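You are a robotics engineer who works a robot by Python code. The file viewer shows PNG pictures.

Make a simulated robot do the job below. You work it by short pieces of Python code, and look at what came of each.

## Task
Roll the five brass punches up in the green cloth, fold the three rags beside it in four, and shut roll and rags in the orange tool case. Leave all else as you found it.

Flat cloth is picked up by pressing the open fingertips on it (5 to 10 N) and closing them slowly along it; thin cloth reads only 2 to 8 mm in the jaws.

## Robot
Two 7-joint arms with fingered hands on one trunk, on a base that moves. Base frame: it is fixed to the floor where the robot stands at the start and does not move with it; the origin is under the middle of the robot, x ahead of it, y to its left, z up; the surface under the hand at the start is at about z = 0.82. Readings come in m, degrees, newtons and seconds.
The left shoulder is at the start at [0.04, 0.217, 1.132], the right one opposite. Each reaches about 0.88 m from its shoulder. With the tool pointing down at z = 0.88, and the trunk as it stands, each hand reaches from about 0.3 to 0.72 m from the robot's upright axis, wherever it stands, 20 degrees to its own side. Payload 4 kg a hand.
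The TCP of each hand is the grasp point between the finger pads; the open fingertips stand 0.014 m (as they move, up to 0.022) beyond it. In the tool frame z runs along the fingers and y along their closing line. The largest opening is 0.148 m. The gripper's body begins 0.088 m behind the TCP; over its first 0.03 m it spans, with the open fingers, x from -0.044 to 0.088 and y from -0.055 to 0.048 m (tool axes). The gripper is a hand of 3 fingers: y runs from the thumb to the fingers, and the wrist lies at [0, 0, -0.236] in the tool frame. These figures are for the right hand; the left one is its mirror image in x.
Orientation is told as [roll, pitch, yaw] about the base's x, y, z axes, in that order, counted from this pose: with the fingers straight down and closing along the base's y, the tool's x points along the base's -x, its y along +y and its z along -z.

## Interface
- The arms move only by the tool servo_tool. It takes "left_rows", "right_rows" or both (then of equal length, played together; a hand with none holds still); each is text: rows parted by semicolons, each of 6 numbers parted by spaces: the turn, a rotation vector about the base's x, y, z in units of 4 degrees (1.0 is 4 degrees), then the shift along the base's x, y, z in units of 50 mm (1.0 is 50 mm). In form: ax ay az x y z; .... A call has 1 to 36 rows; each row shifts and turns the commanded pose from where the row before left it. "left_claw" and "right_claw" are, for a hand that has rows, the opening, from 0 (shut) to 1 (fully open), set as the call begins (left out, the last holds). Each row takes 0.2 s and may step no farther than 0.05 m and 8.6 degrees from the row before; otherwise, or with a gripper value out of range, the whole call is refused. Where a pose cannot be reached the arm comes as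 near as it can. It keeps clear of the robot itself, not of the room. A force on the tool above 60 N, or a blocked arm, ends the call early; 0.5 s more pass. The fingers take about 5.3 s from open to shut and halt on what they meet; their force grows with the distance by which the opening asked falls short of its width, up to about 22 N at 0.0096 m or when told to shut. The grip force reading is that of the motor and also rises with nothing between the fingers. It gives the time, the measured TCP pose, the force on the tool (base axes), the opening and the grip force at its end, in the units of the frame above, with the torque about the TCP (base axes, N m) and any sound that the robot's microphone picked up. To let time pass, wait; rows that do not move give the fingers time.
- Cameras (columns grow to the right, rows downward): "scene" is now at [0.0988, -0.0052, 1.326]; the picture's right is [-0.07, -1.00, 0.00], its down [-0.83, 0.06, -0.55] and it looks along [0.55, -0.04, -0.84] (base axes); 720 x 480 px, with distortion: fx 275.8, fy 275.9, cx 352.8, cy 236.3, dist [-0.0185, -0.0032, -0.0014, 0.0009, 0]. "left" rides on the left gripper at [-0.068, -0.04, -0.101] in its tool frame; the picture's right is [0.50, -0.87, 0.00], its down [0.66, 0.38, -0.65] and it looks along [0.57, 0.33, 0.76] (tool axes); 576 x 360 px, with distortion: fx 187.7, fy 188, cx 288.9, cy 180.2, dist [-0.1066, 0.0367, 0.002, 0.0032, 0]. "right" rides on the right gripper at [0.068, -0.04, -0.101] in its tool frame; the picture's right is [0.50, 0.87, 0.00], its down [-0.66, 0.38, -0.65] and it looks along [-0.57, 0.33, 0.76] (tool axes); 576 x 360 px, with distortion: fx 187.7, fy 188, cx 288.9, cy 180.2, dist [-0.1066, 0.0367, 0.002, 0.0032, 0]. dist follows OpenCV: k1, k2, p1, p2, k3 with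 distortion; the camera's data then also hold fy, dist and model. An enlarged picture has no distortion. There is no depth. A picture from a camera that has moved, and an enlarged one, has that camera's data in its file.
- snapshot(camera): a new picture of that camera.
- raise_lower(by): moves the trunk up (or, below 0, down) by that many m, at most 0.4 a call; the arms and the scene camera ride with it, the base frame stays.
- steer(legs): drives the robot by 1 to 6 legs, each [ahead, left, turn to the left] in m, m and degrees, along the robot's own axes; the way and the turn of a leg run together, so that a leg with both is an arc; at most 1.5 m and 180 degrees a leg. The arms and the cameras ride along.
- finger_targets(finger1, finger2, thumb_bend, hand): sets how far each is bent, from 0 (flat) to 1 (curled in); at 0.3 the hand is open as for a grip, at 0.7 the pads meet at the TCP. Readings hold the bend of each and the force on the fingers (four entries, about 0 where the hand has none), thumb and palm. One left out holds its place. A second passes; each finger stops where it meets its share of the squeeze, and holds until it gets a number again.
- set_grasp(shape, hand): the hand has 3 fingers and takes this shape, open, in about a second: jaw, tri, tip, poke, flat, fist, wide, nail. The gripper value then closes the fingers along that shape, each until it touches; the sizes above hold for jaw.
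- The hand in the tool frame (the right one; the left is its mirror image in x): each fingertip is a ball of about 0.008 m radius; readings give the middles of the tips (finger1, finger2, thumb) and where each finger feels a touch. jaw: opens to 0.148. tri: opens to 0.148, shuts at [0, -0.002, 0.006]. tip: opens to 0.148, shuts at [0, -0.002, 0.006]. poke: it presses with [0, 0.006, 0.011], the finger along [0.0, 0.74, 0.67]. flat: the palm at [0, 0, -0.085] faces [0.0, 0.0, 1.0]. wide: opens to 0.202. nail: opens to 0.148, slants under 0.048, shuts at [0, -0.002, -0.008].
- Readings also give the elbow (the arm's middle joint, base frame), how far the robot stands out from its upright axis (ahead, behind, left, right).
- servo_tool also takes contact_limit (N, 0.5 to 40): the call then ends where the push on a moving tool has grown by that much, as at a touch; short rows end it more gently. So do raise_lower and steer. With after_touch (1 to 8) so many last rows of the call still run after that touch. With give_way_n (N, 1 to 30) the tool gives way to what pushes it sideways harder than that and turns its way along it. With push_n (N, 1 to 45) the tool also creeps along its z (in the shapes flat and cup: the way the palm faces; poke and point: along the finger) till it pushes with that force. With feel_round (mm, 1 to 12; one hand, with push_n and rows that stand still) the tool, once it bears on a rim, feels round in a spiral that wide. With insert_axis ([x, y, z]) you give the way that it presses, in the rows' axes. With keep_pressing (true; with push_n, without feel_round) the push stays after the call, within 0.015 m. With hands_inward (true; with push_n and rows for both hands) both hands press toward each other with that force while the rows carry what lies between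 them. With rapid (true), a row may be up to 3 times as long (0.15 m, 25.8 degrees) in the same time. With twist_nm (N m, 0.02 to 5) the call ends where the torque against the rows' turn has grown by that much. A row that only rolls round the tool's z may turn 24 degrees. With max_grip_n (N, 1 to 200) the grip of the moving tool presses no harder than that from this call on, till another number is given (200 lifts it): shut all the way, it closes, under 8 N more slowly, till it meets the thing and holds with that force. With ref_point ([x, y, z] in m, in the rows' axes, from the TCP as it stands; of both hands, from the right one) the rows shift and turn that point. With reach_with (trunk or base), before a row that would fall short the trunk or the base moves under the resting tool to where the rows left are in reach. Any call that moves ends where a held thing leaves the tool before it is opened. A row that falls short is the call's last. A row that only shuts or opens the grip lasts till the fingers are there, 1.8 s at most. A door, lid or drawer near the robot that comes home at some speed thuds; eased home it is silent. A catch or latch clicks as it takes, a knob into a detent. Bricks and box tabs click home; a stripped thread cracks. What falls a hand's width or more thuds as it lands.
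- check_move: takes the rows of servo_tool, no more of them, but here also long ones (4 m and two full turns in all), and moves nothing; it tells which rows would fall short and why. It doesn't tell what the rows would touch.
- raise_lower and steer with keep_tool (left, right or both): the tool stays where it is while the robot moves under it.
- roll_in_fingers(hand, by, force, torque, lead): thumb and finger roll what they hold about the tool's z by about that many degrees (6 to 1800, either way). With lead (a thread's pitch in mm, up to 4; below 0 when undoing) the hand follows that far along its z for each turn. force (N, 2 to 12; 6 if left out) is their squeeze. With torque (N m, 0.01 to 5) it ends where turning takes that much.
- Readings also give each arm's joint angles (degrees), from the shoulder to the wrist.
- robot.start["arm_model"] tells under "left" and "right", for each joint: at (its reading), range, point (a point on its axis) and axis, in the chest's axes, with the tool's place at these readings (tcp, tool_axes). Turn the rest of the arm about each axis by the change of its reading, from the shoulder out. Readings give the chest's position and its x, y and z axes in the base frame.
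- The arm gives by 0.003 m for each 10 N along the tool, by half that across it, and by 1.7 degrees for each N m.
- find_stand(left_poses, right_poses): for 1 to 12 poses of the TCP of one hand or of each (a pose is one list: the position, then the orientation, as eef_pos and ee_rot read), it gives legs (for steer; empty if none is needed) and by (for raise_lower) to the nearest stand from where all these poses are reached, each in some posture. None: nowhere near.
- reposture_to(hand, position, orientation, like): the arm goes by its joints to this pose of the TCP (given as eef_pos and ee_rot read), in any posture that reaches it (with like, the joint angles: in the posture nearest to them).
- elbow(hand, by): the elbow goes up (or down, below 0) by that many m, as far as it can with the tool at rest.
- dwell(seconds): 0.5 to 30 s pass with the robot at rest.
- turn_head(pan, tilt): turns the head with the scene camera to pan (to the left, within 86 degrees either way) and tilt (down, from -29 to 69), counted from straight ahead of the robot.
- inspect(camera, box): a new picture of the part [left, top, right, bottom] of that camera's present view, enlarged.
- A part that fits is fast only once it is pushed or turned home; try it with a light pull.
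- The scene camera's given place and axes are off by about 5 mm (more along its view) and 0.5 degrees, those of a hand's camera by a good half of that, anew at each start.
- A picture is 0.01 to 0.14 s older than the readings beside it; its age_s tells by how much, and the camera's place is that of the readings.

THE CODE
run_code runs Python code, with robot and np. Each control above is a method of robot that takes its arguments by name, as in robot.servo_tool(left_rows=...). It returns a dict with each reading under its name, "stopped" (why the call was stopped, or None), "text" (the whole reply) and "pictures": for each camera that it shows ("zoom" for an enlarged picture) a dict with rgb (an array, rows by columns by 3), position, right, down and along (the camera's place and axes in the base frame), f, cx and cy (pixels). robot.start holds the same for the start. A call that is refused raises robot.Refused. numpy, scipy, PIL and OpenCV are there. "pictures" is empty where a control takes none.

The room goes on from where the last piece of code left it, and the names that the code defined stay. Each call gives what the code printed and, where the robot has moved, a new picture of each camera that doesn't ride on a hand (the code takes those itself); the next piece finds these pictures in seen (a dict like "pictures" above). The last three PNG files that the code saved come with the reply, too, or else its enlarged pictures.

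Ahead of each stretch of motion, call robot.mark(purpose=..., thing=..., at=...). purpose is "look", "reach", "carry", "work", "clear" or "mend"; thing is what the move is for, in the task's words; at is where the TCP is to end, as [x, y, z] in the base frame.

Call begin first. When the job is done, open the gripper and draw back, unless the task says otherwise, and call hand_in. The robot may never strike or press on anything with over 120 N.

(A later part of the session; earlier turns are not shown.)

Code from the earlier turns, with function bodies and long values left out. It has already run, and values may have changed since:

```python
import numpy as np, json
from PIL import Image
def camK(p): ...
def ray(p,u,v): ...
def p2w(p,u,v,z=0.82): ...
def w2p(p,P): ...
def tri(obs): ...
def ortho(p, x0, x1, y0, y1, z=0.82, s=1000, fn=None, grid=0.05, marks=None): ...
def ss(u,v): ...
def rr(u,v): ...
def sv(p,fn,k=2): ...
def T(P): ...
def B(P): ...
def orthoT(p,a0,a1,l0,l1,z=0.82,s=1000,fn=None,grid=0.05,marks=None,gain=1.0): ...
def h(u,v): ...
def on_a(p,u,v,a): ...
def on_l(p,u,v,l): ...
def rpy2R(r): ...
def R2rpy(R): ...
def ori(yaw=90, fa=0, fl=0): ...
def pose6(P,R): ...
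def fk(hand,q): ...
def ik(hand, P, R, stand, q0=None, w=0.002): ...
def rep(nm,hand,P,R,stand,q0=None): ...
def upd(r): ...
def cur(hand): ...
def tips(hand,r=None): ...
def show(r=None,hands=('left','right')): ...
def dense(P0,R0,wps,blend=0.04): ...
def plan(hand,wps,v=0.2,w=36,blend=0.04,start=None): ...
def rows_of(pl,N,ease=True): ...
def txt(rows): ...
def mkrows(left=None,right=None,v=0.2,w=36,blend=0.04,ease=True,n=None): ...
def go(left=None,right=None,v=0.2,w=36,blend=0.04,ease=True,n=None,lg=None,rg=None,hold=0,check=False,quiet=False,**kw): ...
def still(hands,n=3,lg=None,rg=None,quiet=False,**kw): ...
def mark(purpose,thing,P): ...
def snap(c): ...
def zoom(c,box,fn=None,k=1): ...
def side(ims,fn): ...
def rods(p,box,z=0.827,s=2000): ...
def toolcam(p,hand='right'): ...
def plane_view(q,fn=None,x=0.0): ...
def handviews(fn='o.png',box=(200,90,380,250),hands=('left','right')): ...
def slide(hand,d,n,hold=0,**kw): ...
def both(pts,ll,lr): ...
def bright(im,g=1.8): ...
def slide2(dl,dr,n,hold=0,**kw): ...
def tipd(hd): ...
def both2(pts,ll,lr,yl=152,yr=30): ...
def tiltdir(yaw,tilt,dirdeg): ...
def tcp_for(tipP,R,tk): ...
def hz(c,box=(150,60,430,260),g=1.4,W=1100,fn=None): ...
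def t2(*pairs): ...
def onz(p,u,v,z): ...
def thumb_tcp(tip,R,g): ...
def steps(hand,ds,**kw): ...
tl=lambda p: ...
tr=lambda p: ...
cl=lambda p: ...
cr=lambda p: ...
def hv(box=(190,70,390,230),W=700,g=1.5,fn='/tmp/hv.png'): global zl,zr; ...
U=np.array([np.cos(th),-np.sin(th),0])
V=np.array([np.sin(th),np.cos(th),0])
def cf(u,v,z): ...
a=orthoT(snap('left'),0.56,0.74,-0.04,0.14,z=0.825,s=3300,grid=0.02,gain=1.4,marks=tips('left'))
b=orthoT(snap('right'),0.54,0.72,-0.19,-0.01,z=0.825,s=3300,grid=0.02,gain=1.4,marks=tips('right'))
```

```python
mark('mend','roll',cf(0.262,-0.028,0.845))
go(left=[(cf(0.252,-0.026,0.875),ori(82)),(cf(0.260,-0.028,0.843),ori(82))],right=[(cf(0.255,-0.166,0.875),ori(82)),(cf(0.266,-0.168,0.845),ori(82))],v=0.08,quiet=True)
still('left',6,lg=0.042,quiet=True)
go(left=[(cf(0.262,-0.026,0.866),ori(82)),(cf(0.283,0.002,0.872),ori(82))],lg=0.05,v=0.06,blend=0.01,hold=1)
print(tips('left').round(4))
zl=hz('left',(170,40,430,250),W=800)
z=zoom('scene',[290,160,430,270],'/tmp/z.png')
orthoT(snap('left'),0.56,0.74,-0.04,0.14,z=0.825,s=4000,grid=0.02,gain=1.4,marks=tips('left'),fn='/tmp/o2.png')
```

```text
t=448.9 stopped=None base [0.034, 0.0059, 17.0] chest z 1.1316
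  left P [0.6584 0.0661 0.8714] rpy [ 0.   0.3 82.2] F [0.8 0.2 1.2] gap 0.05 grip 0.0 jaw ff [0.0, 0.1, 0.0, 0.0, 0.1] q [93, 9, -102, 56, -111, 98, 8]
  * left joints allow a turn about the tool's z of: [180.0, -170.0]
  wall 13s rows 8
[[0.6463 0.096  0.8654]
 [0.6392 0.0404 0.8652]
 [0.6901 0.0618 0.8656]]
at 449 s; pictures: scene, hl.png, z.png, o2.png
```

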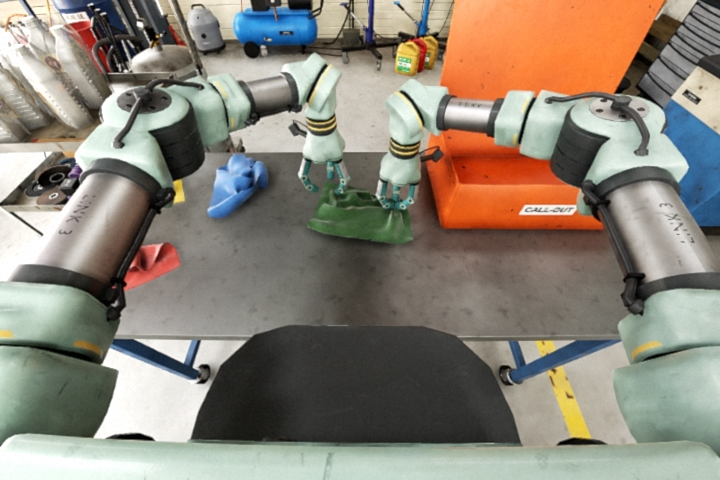

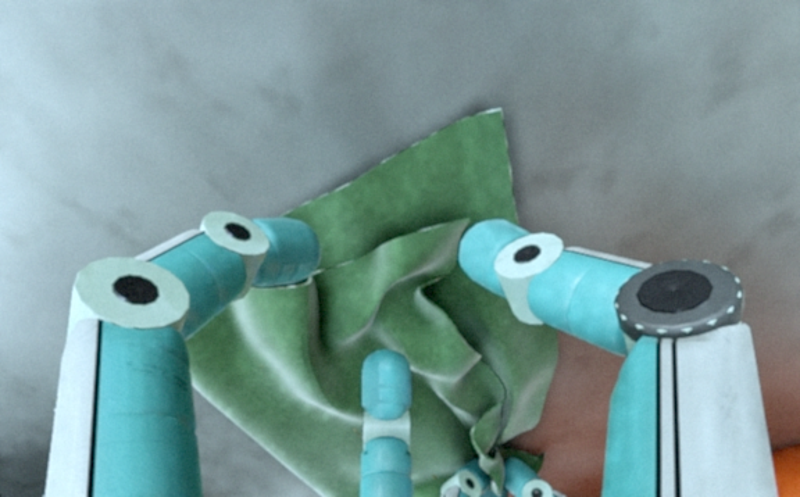

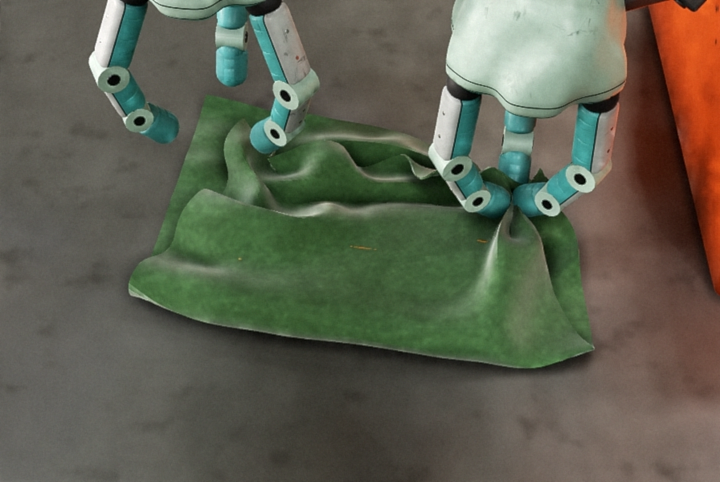

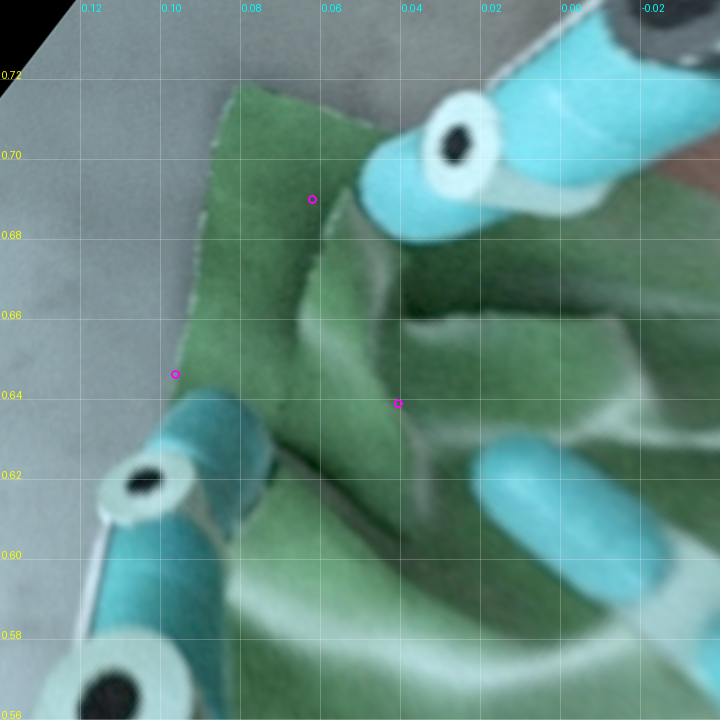

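```python
go(left=[(cf(0.290,-0.014,0.862),ori(82)),(cf(0.290,-0.015,0.838),ori(82))],v=0.08,blend=0.008,quiet=True)
still('left',4,push_n=9)
print(tips('left').round(4))
a=hz('left',(170,50,410,240),W=700,fn='/tmp/a0.jpg')
slide('left',-0.014*U-0.012*V,9,5,left_claw=0,push_n=9)
tipd('left')
a=hz('left',(170,50,410,240),W=700,fn='/tmp/a1.jpg')
side([Image.open('/tmp/a0.jpg'),Image.open('/tmp/a1.jpg')],'/tmp/hv0.png')
mark('carry','roll',cf(0.23,-0.168,0.915))
go(left=[(cf(0.262,-0.026,0.875),ori(82)),(cf(0.235,-0.025,0.915),ori(82))],right=[(cf(0.256,-0.168,0.875),ori(82)),(cf(0.232,-0.168,0.912),ori(82))],v=0.06,hold=2)
tipd('left');tipd('right')
hv((170,50,410,260))
z=zoom('scene',[290,150,430,270],'/tmp/z.png')
```

```text
t=451.4 stopped=None base [0.0339, 0.0059, 17.0] chest z 1.1316
  left P [0.6637 0.0482 0.8356] rpy [ 0.1  0.1 82.1] F [-0.5  1.2  9.7] gap 0.0512 grip 0.1 jaw ff [0.0, 0.0, 0.0, 0.0, 0.0] q [89, 5, -103, 49, -111, 95, 7]
  * left joints allow a turn about the tool's z of: [180.0, -170.0]
[[0.6512 0.0784 0.8292]
 [0.6441 0.0231 0.8308]
 [0.6954 0.0439 0.8297]]
t=454.4 stopped=None base [0.034, 0.0058, 17.0] chest z 1.1316
  left P [0.6486 0.0377 0.8357] rpy [-0.1 -0.1 82.1] F [ 1.4 -0.5  8.3] gap 0.0037 grip 22.8 jaw ff [0.1, 0.0, 0.1, 0.0, 0.0] q [90, 6, -103, 55, -112, 95, 12]
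  * left joints allow a turn about the tool's z of: [180.0, -170.0]
left tip dist [0.0204, 0.0158, 0.0178] mid [0.6472 0.0375 0.8301]
t=457.0 stopped=None base [0.034, 0.0059, 17.0] chest z 1.1315
  left P [0.6065 0.047  0.9104] rpy [ 0.6  0.  81.6] F [ 0.6 -0.1 -0.8] gap 0.0035 grip 22.2 jaw ff [0.0, 0.0, 0.1, 0.1, 0.1] q [98, 13, -101, 73, -110, 100, 19]
  right P [ 0.5852 -0.0948  0.9106] rpy [ 0.1  0.4 81.9] F [ 0.5  0.2 -2.7] gap 0.0078 grip 21.9 jaw ff [0.0, 0.0, 0.0, 0.0, 0.0] q [100, 21, -103, 84, -110, 99, 39]
  * left joints allow a turn about the tool's z of: [190.0, -170.0] | right joints allow a turn about the tool's z of: [160.0, -210.0]
  wall 16s rows 12
left tip dist [0.0202, 0.0151, 0.0178] mid [0.6053 0.0467 0.9051]
right tip dist [0.016, 0.016, 0.0184] mid [ 0.5862 -0.0951  0.9057]
at 457 s; pictures: scene, hv0.png, hv.png, z.png
```

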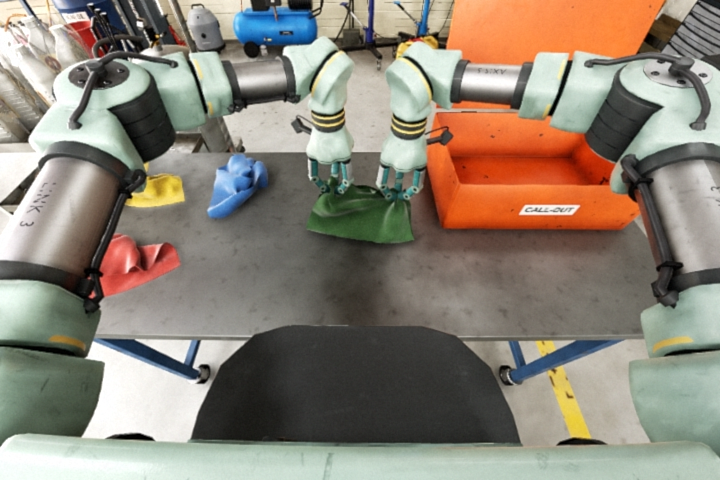

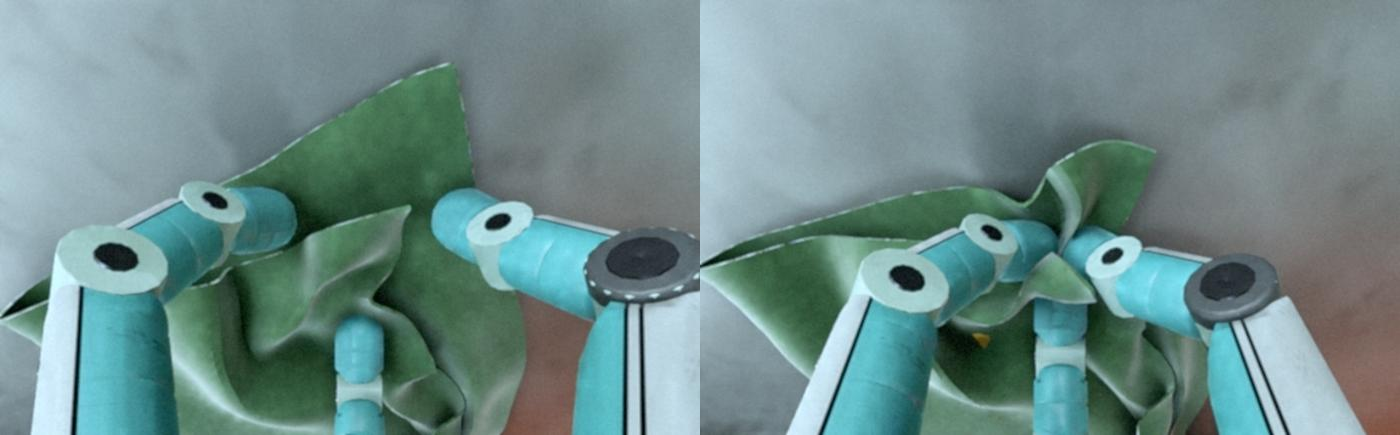

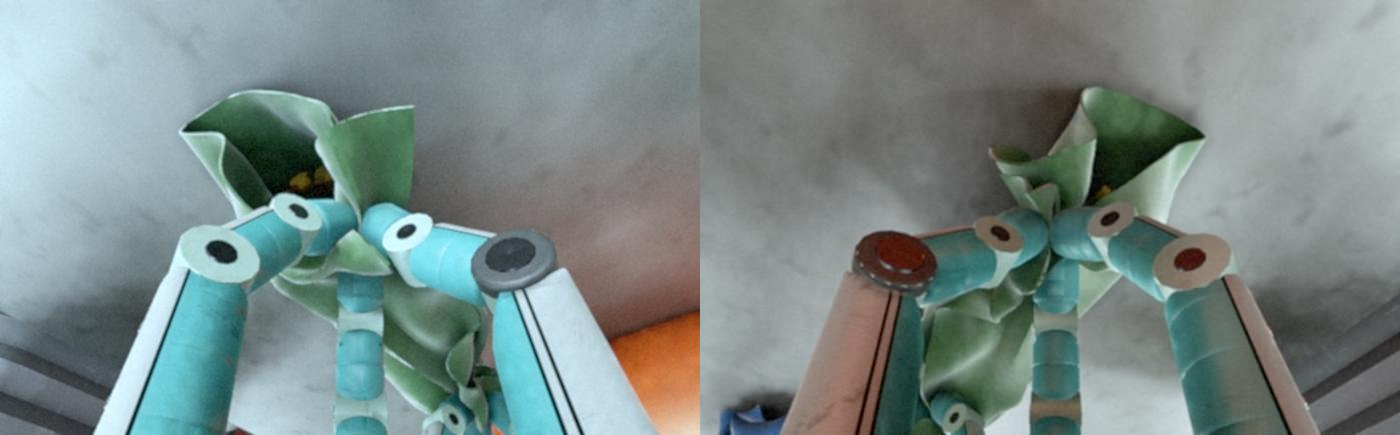

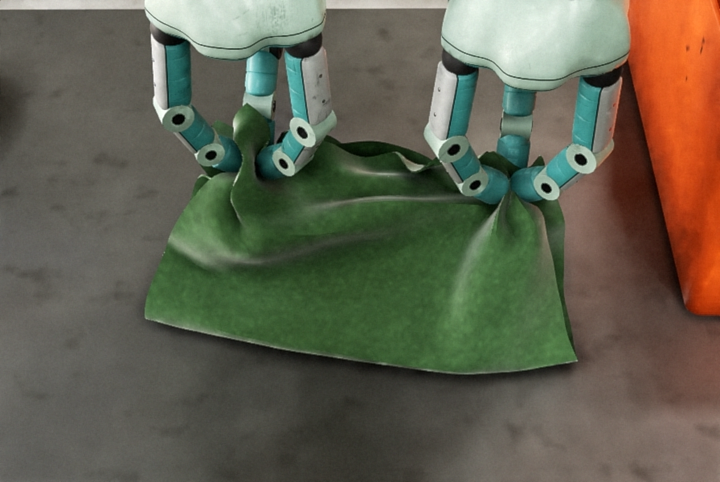

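```python
go(left=[(cf(0.215,-0.025,0.942),ori(82))],right=[(cf(0.213,-0.168,0.937),ori(82))],n=6,hold=2)
tipd('left');tipd('right')
hv((170,50,410,260),fn='/tmp/hv0.png')
go(left=[(cf(0.208,-0.025,0.968),ori(82))],right=[(cf(0.206,-0.168,0.961),ori(82))],n=6,hold=3)
tipd('left');tipd('right')
hv((170,50,410,260))
z=zoom('scene',[290,130,430,270],'/tmp/z.png')
```

```text
t=458.6 stopped=None base [0.0339, 0.0059, 17.0] chest z 1.1315
  left P [0.5877 0.0498 0.9414] rpy [-0.  -0.1 82.1] F [-0.1  0.3 -2.8] gap 0.0035 grip 21.7 jaw ff [0.0, 0.0, 0.0, 0.0, 0.1] q [102, 15, -100, 80, -110, 102, 23]
  right P [ 0.5657 -0.0915  0.9363] rpy [-0.3 -0.2 81.9] F [ 0.4  0.5 -4.3] gap 0.0078 grip 21.8 jaw ff [0.0, 0.0, 0.0, 0.0, 0.0] q [102, 22, -101, 90, -110, 100, 43]
  * left joints allow a turn about the tool's z of: [190.0, -170.0] | right joints allow a turn about the tool's z of: [160.0, -210.0]
  wall 8s rows 8
left tip dist [0.0202, 0.0151, 0.0178] mid [0.5866 0.0495 0.9361]
right tip dist [0.016, 0.016, 0.0184] mid [ 0.5667 -0.0918  0.9314]
t=460.7 stopped=None base [0.034, 0.0059, 17.0] chest z 1.1315
  left P [0.5805 0.0504 0.9671] rpy [ 0.  -0.1 82.2] F [ 0.6 -0.3 -4.1] gap 0.0035 grip 21.5 jaw ff [0.1, 0.0, 0.0, 0.0, 0.0] q [104, 16, -100, 81, -109, 105, 23]
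  right P [ 0.5584 -0.0914  0.96  ] rpy [ 0.2 -0.1 81.8] F [ 0.9  0.  -6. ] gap 0.0078 grip 22.2 jaw ff [0.0, 0.0, 0.0, 0.0, 0.0] q [105, 23, -101, 90, -108, 102, 42]
  * left joints allow a turn about the tool's z of: [190.0, -170.0] | right joints allow a turn about the tool's z of: [160.0, -210.0]
  wall 11s rows 9
left tip dist [0.0188, 0.0142, 0.0164] mid [0.5789 0.0494 0.9618]
right tip dist [0.016, 0.016, 0.0184] mid [ 0.5594 -0.0917  0.9551]
at 461 s; pictures: scene, hv0.png, hv.png, z.png
```

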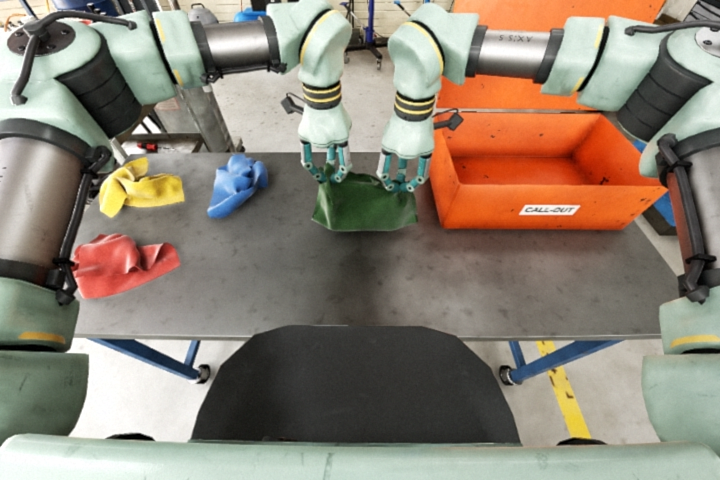

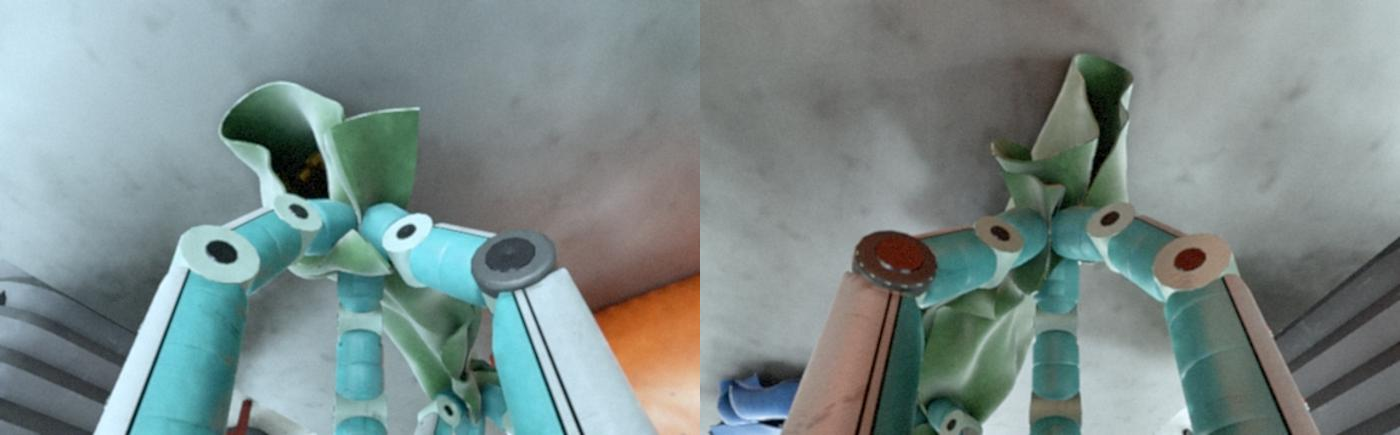

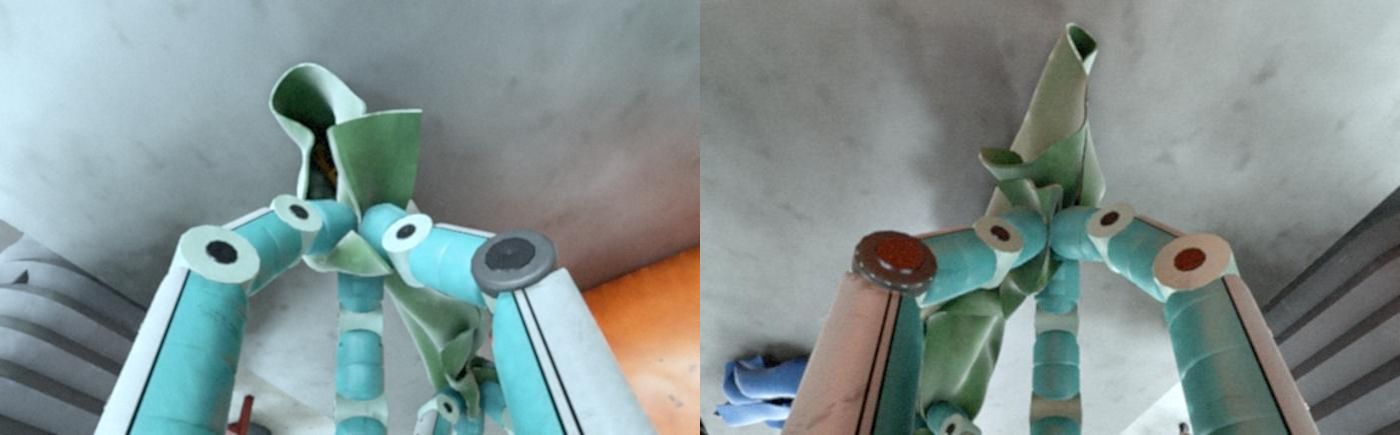

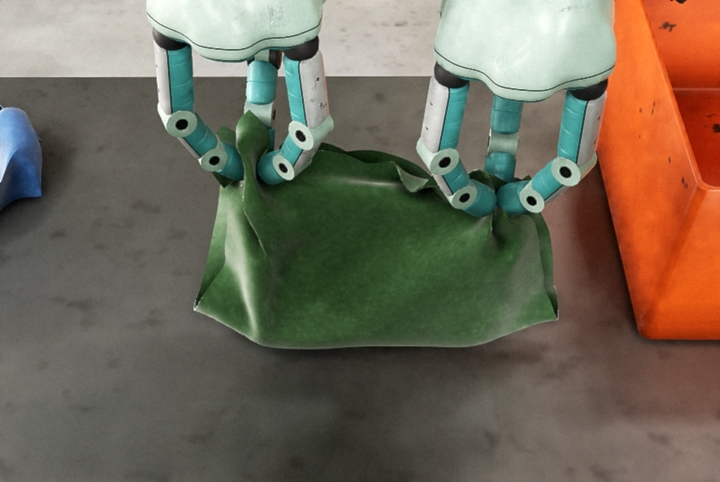

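```python
go(left=[((0.570,0.051,0.994),ori(89))],right=[((0.568,-0.091,0.970),ori(89))],n=6,hold=6)
tipd('left');tipd('right')
hv((170,50,410,260))
zs=hz('scene',(290,120,430,260),g=1.6,W=900,fn='/tmp/zs.png')
```

```text
t=464.0 stopped=None base [0.034, 0.0059, 17.0] chest z 1.1315
  left P [0.5703 0.0507 0.9941] rpy [-0.4  0.  88.8] F [ 0.8 -0.  -4.5] gap 0.0035 grip 21.8 jaw ff [0.0, 0.1, 0.1, 0.0, 0.0] q [107, 17, -98, 83, -108, 107, 30]
  right P [ 0.568  -0.0913  0.9705] rpy [-0.1 -0.1 89.1] F [ 0.2  0.2 -5. ] gap 0.0078 grip 22.0 jaw ff [0.0, 0.0, 0.0, 0.0, 0.0] q [106, 22, -102, 88, -107, 103, 33]
  * left joints allow a turn about the tool's z of: [200.0, -170.0] | right joints allow a turn about the tool's z of: [170.0, -200.0]
  wall 17s rows 12
left tip dist [0.0188, 0.0142, 0.0164] mid [0.5688 0.0496 0.9888]
right tip dist [0.0154, 0.0155, 0.0184] mid [ 0.5691 -0.0912  0.9657]
at 464 s; pictures: scene, hv.png, zs.png
```

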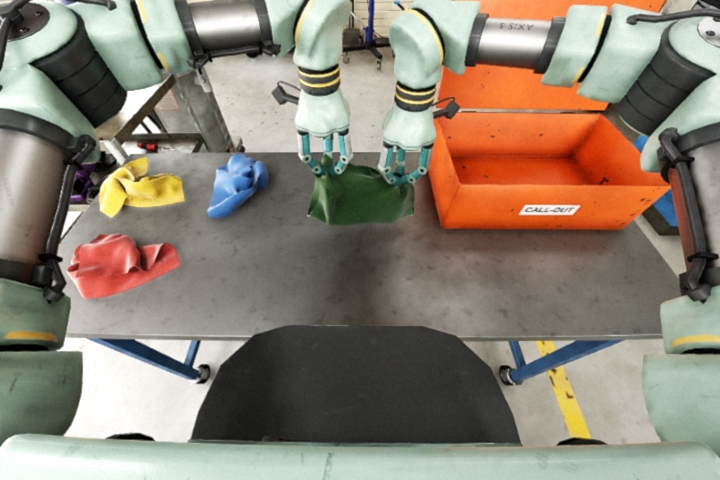

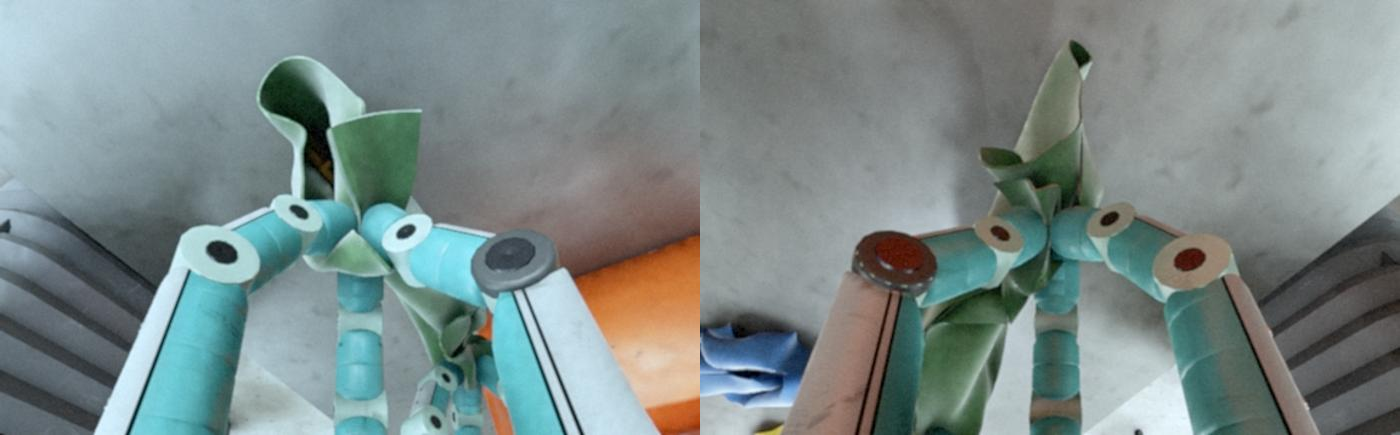

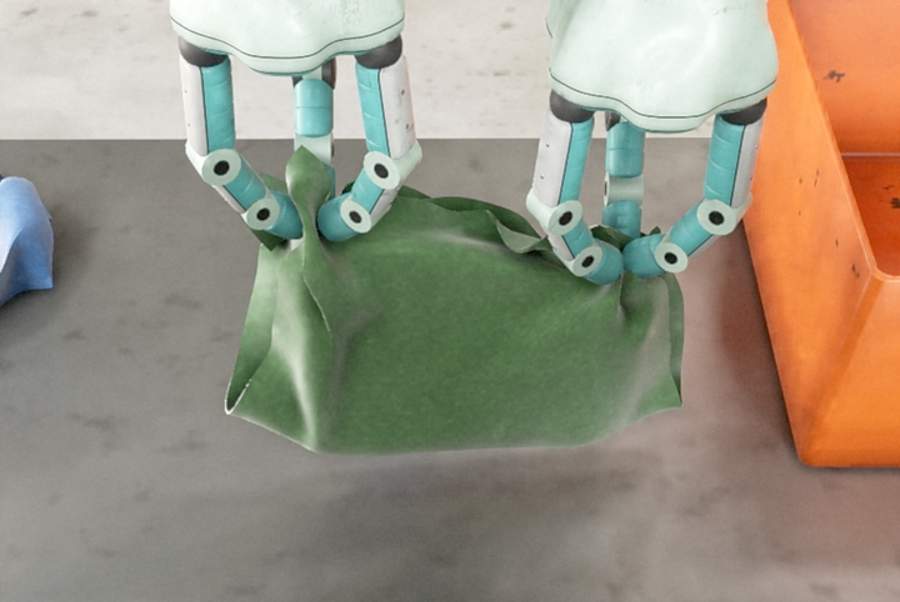

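```python
mark('carry','roll',(0.47,-0.541,0.975))
go(left=[((0.47,0.030,0.999),ori(90))],right=[((0.47,-0.112,0.975),ori(92))],v=0.09,hold=1)
r=upd(robot.steer(legs=[[0.0,-0.425,0.0]])); show(r)
print(T(np.r_[r['robot x, y, heading'][:2],0]) if 'robot x, y, heading' in r else [k for k in r.keys()])
tipd('left');tipd('right')
hv((170,50,410,260))
p=snap('scene'); sv(p,'/tmp/s.png',2)
```

```text
t=466.2 stopped=None base [0.034, 0.0059, 17.0] chest z 1.1315
  left P [0.4695 0.0301 0.9993] rpy [-0.1  0.  89.8] F [-0.   0.2 -3.9] gap 0.0035 grip 22.0 jaw ff [0.0, 0.2, 0.0, 0.0, 0.0] q [107, 19, -93, 105, -108, 108, 51]
  right P [ 0.4701 -0.1124  0.9749] rpy [ 0.   0.1 92.1] F [ 0.9  0.7 -5. ] gap 0.0078 grip 21.9 jaw ff [0.0, 0.1, 0.0, 0.0, 0.0] q [108, 31, -98, 113, -108, 103, 46]
  * left joints allow a turn about the tool's z of: [220.0, -150.0] | right joints allow a turn about the tool's z of: [160.0, -220.0]
  wall 14s rows 9
t=469.1 stopped=None base [0.1629, -0.4086, 17.6] chest z 1.1315
  left P [ 0.4714 -0.3942  0.9992] rpy [-0.   0.1 90.5] F [ 1.2  0.5 -3.7] gap 0.0035 grip 21.7 jaw ff [0.0, 0.0, 0.0, 0.0, 0.0] q [107, 19, -93, 105, -108, 108, 51]
  right P [ 0.4737 -0.5365  0.9755] rpy [-0.1  0.3 92.8] F [ 0.1  1.1 -5.2] gap 0.0078 grip 21.8 jaw ff [0.0, 0.1, 0.1, 0.1, 0.1] q [108, 31, -98, 113, -108, 103, 46]
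[ 0.0378 -0.4382  0.    ]
left tip dist [0.0188, 0.0142, 0.0164] mid [ 0.4699 -0.3954  0.9939]
right tip dist [0.0154, 0.0155, 0.0184] mid [ 0.4749 -0.5364  0.9707]
at 469 s; pictures: scene, hv.png, s.png
```

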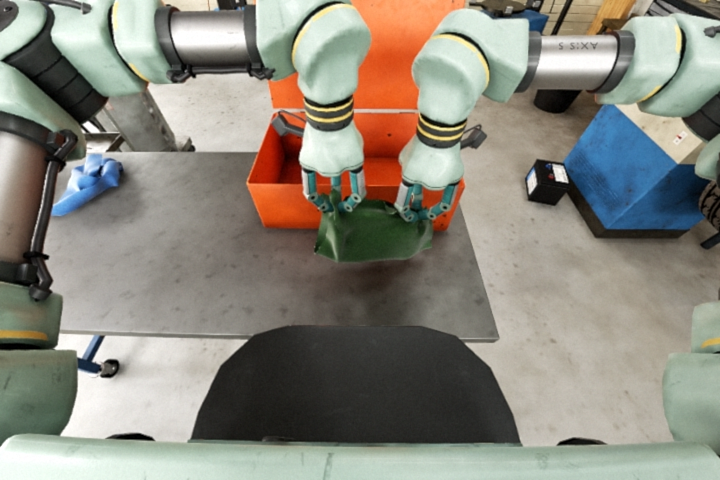

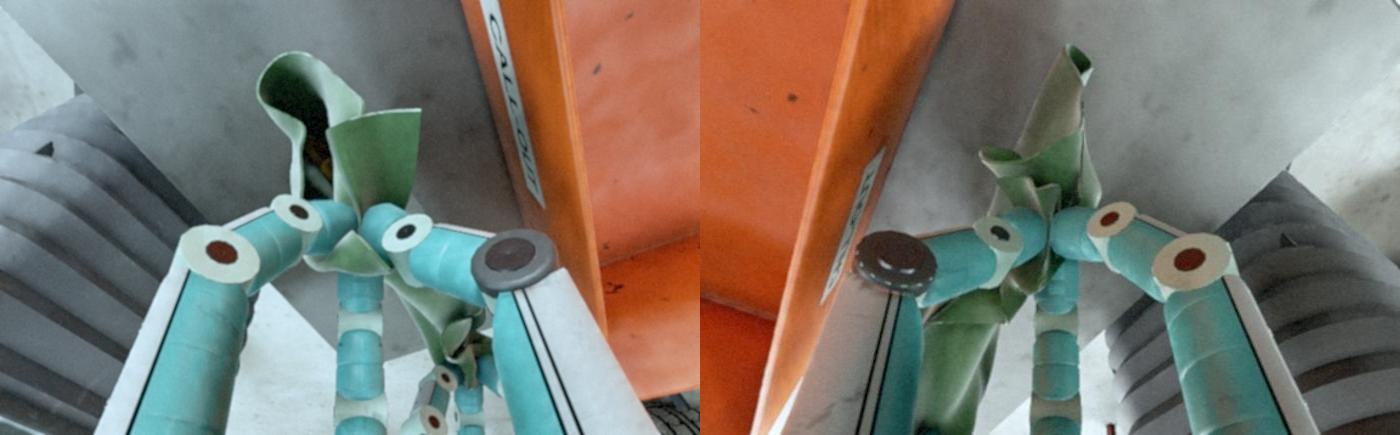

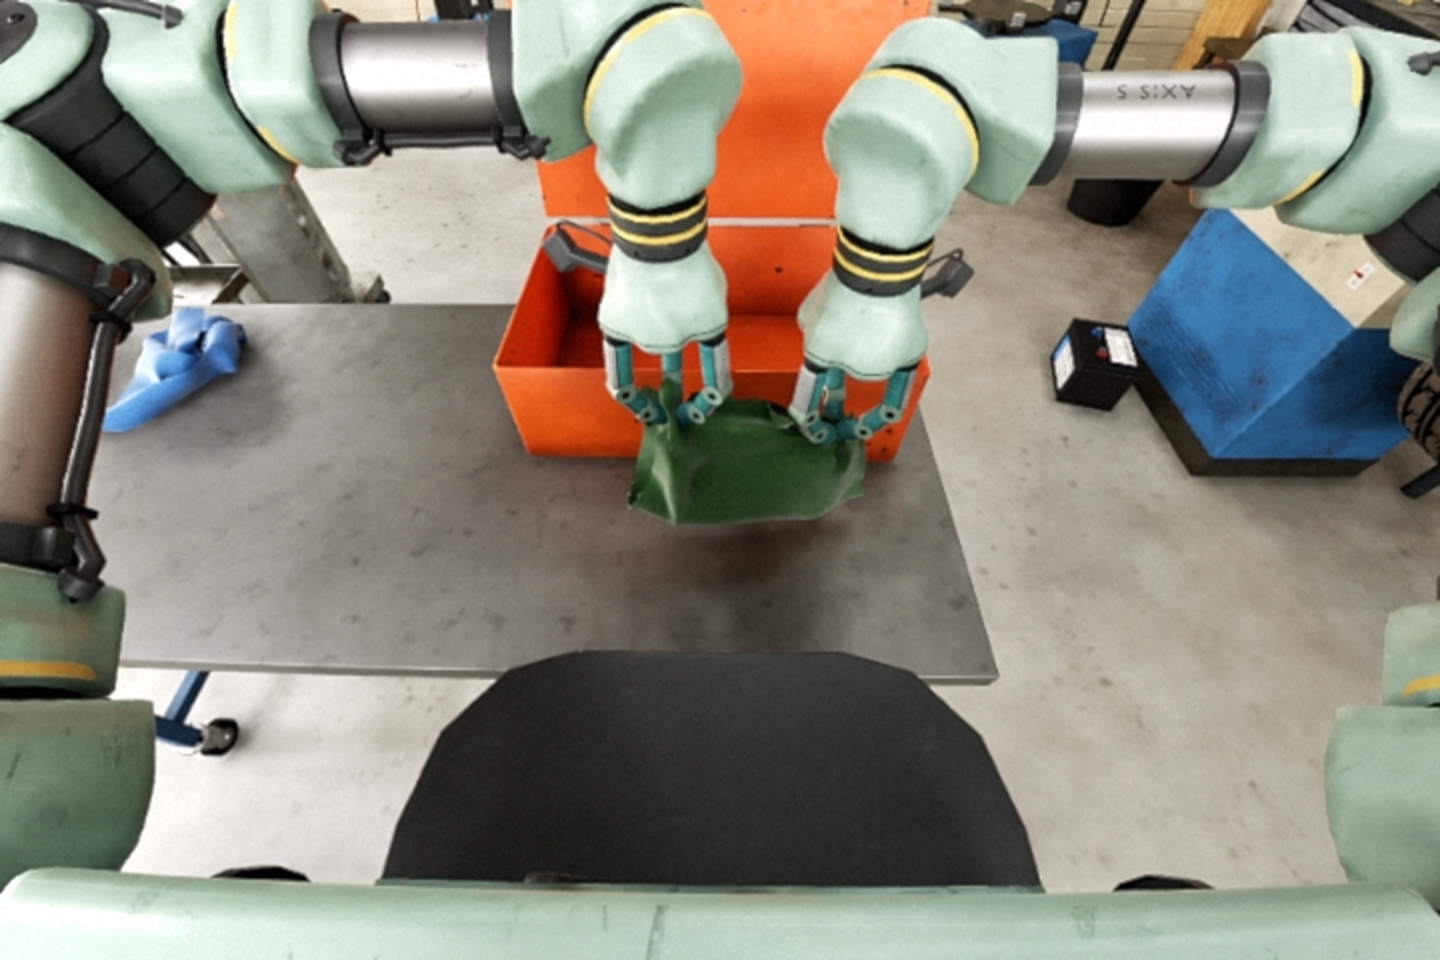

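```python
for nm,uv,z in [('ftl',(494,366),0.957),('ftr',(931,368),0.957),('fbl',(529,455),0.821),('fbr',(893,461),0.821),('btl',(548,225),0.957),('floor back l',(570,313),0.824)]:
    print(nm,T(p2w(p,*h(*uv),z)).round(3))
ll,lr=-0.392,-0.534
pts=[(0.475,1.10,4),(0.52,1.125,8),(0.66,1.125,15),(0.705,1.08,15),(0.71,0.985,12)]
Lp=[((a,ll,z+0.024),ori(90,f)) for a,z,f in pts]; Rp=[((a,lr,z),ori(100,f)) for a,z,f in pts]
c=go(left=Lp,right=Rp,v=0.12,blend=0.04,check=True)
for a,z,f in [(0.62,0.875,0),(0.79,0.865,28)]:
    c=go(left=Lp+[((a,ll,z),ori(90,f))],right=Rp+[((a,lr,z),ori(100,f))],v=0.24,check=True)
```

```text
ftl [ 0.565 -0.213  0.957]
ftr [ 0.566 -0.656  0.957]
fbl [ 0.56  -0.215  0.821]
fbr [ 0.556 -0.651  0.821]
btl [ 0.843 -0.216  0.957]
floor back l [ 0.835 -0.221  0.824]
check 22 every row is in reach
left fingertips at the last pose, as now bent (base frame): [[0.788, -0.165, 1.003], [0.792, -0.183, 1.003], [0.801, -0.169, 1.005]]
right fingertips at the last pose, as now bent (base frame): [[0.836, -0.315, 0.98], [0.826, -0.302, 0.978], [0.845, -0.302, 0.982]]
check 15 every row is in reach
left fingertips at the last pose, as now bent (base frame): [[0.7, -0.191, 0.87], [0.705, -0.209, 0.87], [0.714, -0.196, 0.869]]
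right fingertips at the last pose, as now bent (base frame): [[0.749, -0.341, 0.87], [0.739, -0.329, 0.87], [0.758, -0.328, 0.87]]
check 15 every row is in reach
left fingertips at the last pose, as now bent (base frame): [[0.866, -0.141, 0.858], [0.87, -0.159, 0.858], [0.879, -0.146, 0.863]]
right fingertips at the last pose, as now bent (base frame): [[0.914, -0.291, 0.859], [0.905, -0.279, 0.857], [0.922, -0.279, 0.865]]
at 470 s; pictures: scene
```

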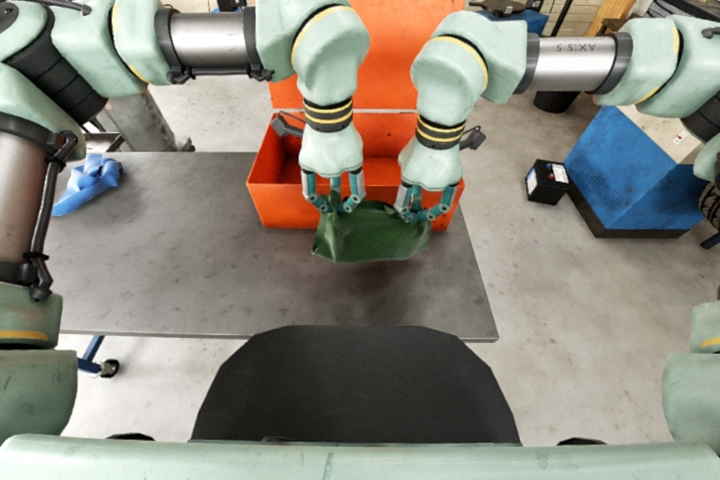

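```python
mark('carry','roll',(0.71,lr,0.96))
go(left=Lp,right=Rp,v=0.12,blend=0.04,hold=1)
tipd('left');tipd('right')
hv((120,20,460,260))
z=zoom('scene',[240,70,480,230],'/tmp/z.png')
```

```text
t=474.8 stopped=None base [0.1629, -0.4088, 17.6] chest z 1.1315
  left P [ 0.7115 -0.3948  1.0076] rpy [-11.8  -0.1  89.9] F [ 0.7 -0.1 -4.5] gap 0.0034 grip 21.8 jaw ff [0.0, 0.0, 0.0, 0.0, 0.1] q [105, 2, -103, 45, -110, 100, 11]
  right P [ 0.7105 -0.536   0.9827] rpy [-11.9   2.   99.6] F [ 1.5  0.8 -4.2] gap 0.0078 grip 21.5 jaw ff [0.1, 0.0, 0.1, 0.0, 0.0] q [105, 14, -104, 59, -110, 95, 6]
  * left joints allow a turn about the tool's z of: [180.0, -170.0] | right joints allow a turn about the tool's z of: [190.0, -170.0]
  wall 35s rows 23
left tip dist [0.0188, 0.0142, 0.0164] mid [ 0.7111 -0.3959  1.0021]
right tip dist [0.0154, 0.0155, 0.0184] mid [ 0.7125 -0.5358  0.9782]
at 475 s; pictures: scene, hv.png, z.png
```

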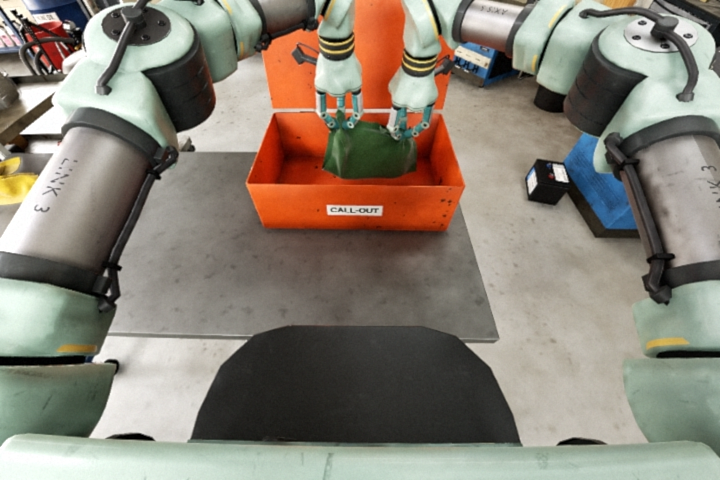

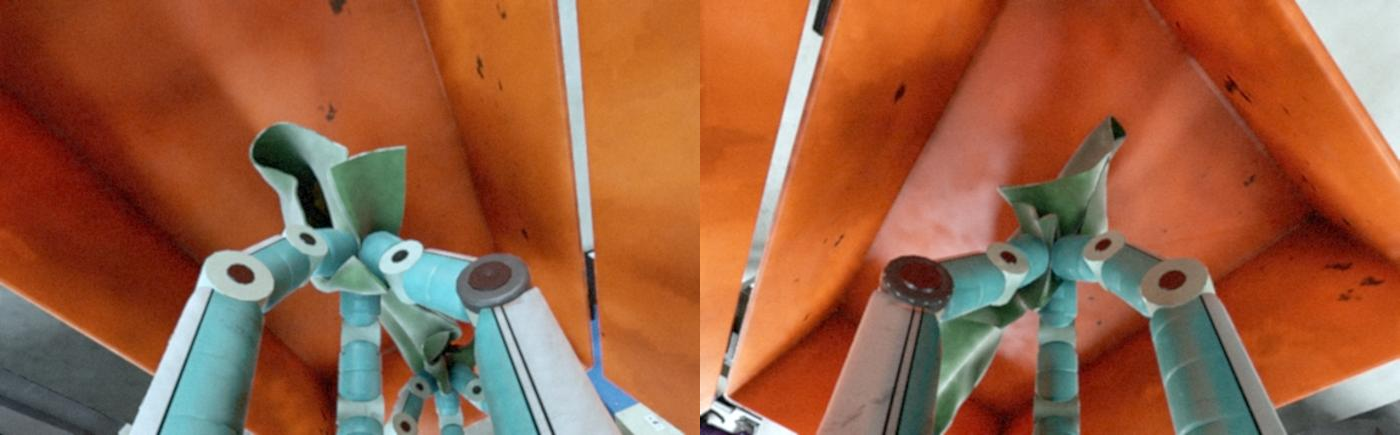

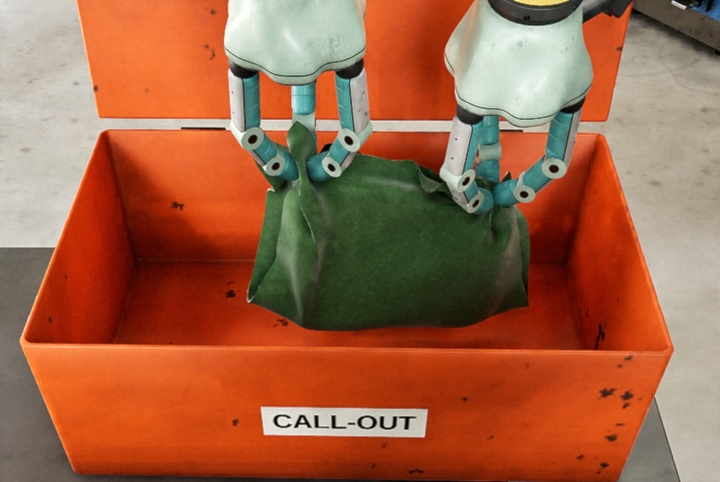

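```python
mark('carry','roll',(0.74,lr,0.90))
go(left=[((0.704,ll,0.975),ori(90,12)),((0.725,ll,0.94),ori(90,14)),((0.748,ll,0.912),ori(90,17))],right=[((0.704,lr,0.951),ori(100,12)),((0.722,lr,0.922),ori(100,14)),((0.742,lr,0.898),ori(100,17))],v=0.045,blend=0.015,hold=2)
tipd('left');tipd('right')
hv((150,20,430,230))
z=zoom('scene',[280,100,450,210],'/tmp/z.png')
```

```text
t=479.0 stopped=None base [0.1629, -0.4088, 17.6] chest z 1.1316
  left P [ 0.747  -0.3913  0.9133] rpy [-17.2  -0.2  89.8] F [0.9 0.6 0.3] gap 0.0035 grip 22.1 jaw ff [0.0, 0.1, 0.1, 0.0, 0.0] q [95, 1, -103, 42, -114, 86, 17]
  right P [ 0.7415 -0.5342  0.8999] rpy [-16.6   2.8  99.8] F [0.8 0.1 0.8] gap 0.0078 grip 21.6 jaw ff [0.1, 0.0, 0.0, 0.0, 0.0] q [95, 13, -104, 55, -114, 83, 11]
  * left joints allow a turn about the tool's z of: [190.0, -160.0] | right joints allow a turn about the tool's z of: [170.0, -180.0]
  wall 28s rows 16
left tip dist [0.0188, 0.0142, 0.0164] mid [ 0.7471 -0.3925  0.9078]
right tip dist [0.0154, 0.0155, 0.0184] mid [ 0.744  -0.534   0.8956]
at 479 s; pictures: scene, hv.png, z.png
```

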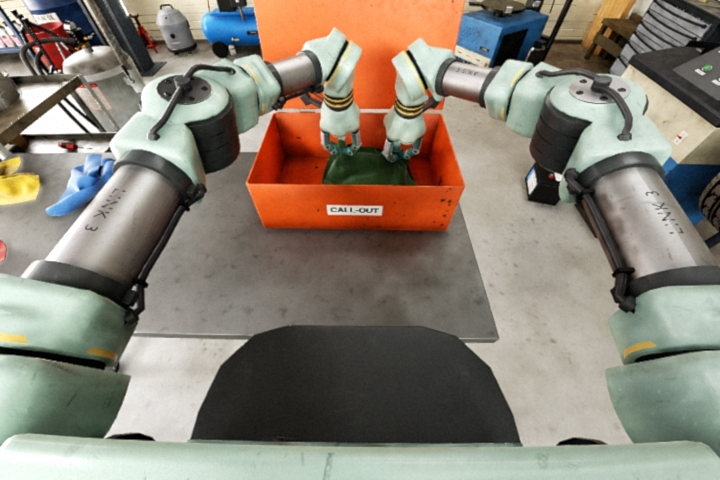

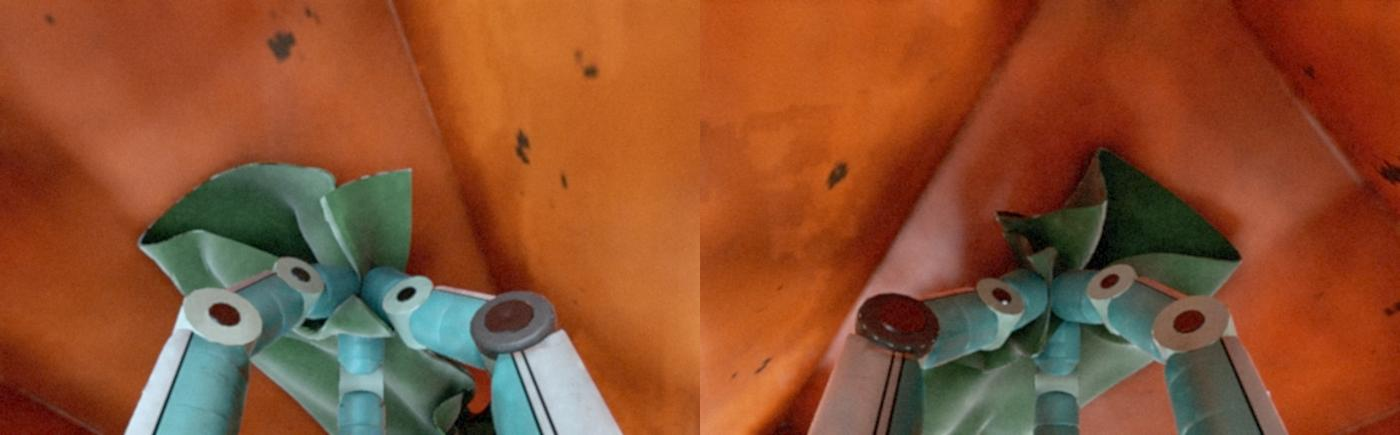

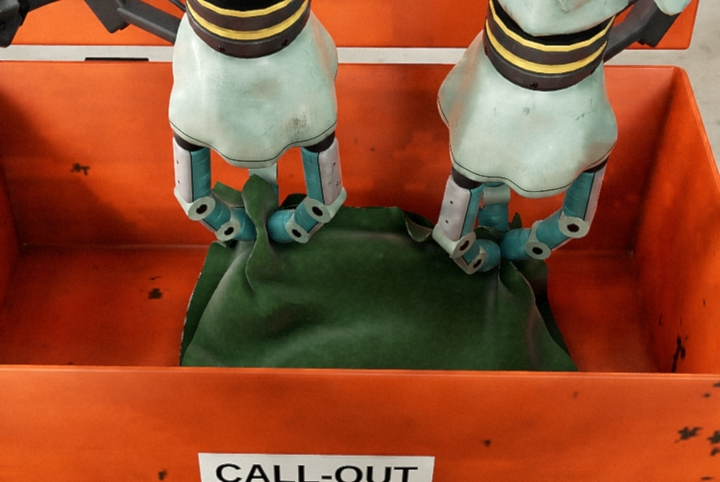

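```python
def om(a0,a1,z=0.826,s=2800,gain=1.7,fn='/tmp/o2.png',lL=(-0.47,-0.29),lR=(-0.64,-0.46)):
    a=orthoT(snap('left'),a0,a1,*lL,z=z,s=s,grid=0.02,gain=gain,marks=tips('left'))
    b=orthoT(snap('right'),a0,a1,*lR,z=z,s=s,grid=0.02,gain=gain,marks=tips('right'))
    side([a,b],fn)
om(0.61,0.83)
hv((190,70,400,220),g=2.2,W=750)
```

```text
at 479 s; pictures: o2.png, hv.png
```

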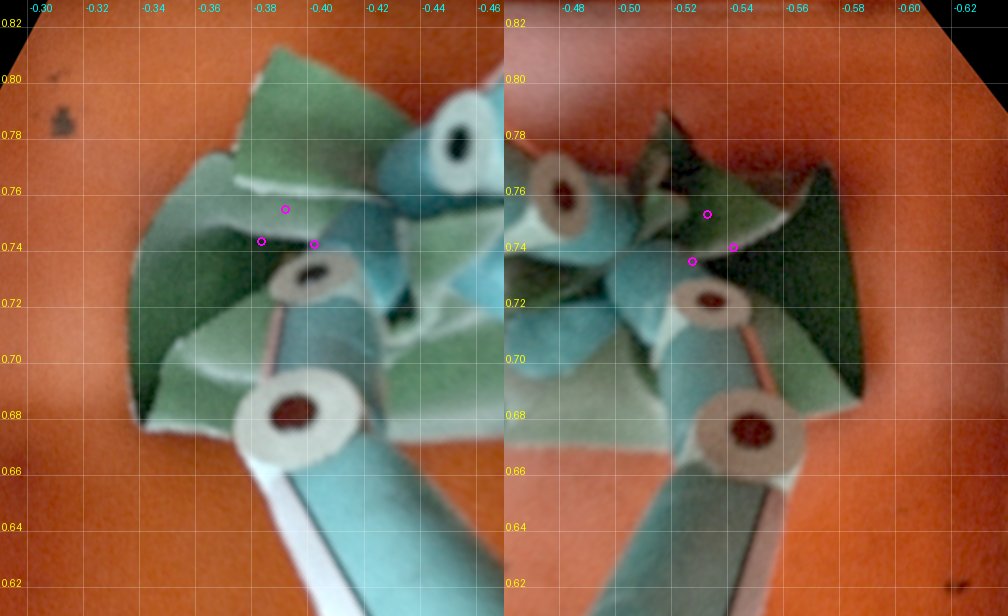

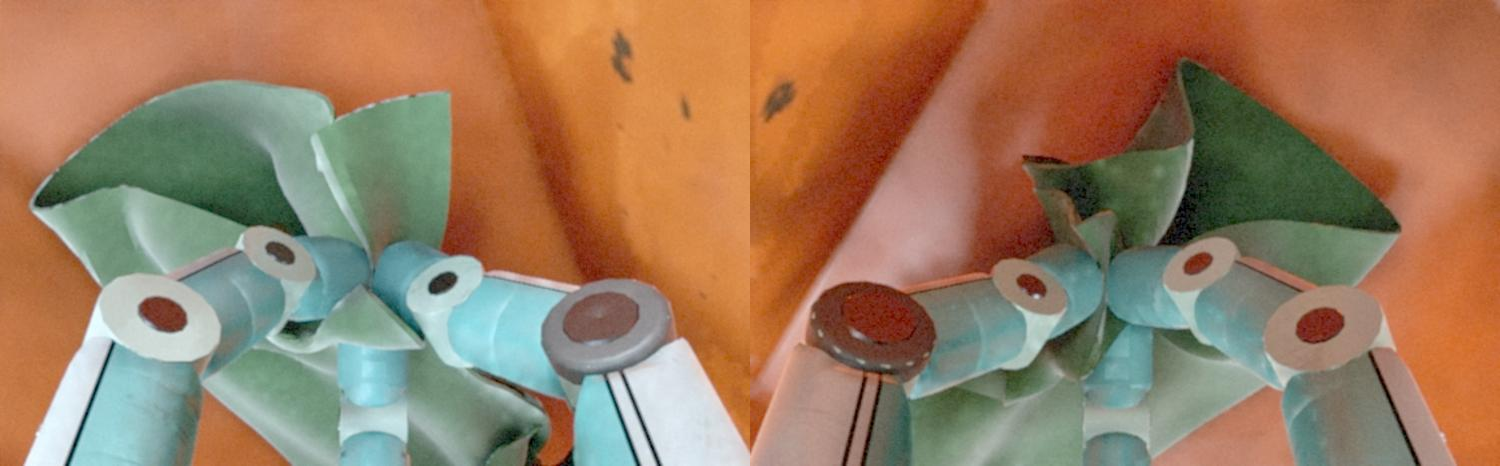

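```python
mark('work','green cloth',(0.62,lr,0.909))
still(('left','right'),1,left_claw=0,right_claw=0,max_grip_n=1.2,quiet=True)
go(left=[((0.72,ll,0.924),ori(90,13)),((0.688,ll,0.934),ori(90,8))],right=[((0.72,lr,0.911),ori(98,13)),((0.688,lr,0.922),ori(96,8))],v=0.035,blend=0.015,hold=2)
tipd('left');tipd('right')
hv((170,30,430,230),g=1.9,W=750)
z=zoom('scene',[280,100,450,210],'/tmp/z.png')
```

```text
t=483.3 stopped=None base [0.1629, -0.4089, 17.6] chest z 1.1316
  left P [ 0.6879 -0.3919  0.9342] rpy [-8.1  0.2 90.3] F [ 1.1  0.2 -0.6] gap 0.0012 grip 0.9 jaw ff [0.0, 0.0, 0.0, 0.0, 0.1] q [99, 5, -103, 54, -110, 96, 19]
  right P [ 0.6879 -0.5337  0.9223] rpy [-8.2  0.7 96.1] F [ 1.  -0.4  0. ] gap 0.0062 grip 0.6 jaw ff [0.0, 0.0, 0.0, 0.0, 0.0] q [99, 15, -104, 63, -110, 93, 14]
  * left joints allow a turn about the tool's z of: [190.0, -160.0] | right joints allow a turn about the tool's z of: [180.0, -180.0]
  wall 20s rows 13
left tip dist [0.021, 0.0169, 0.0182] mid [ 0.6872 -0.3925  0.9272]
right tip dist [0.0177, 0.0195, 0.0193] mid [ 0.6891 -0.5335  0.916 ]
at 483 s; pictures: scene, hv.png, z.png
```

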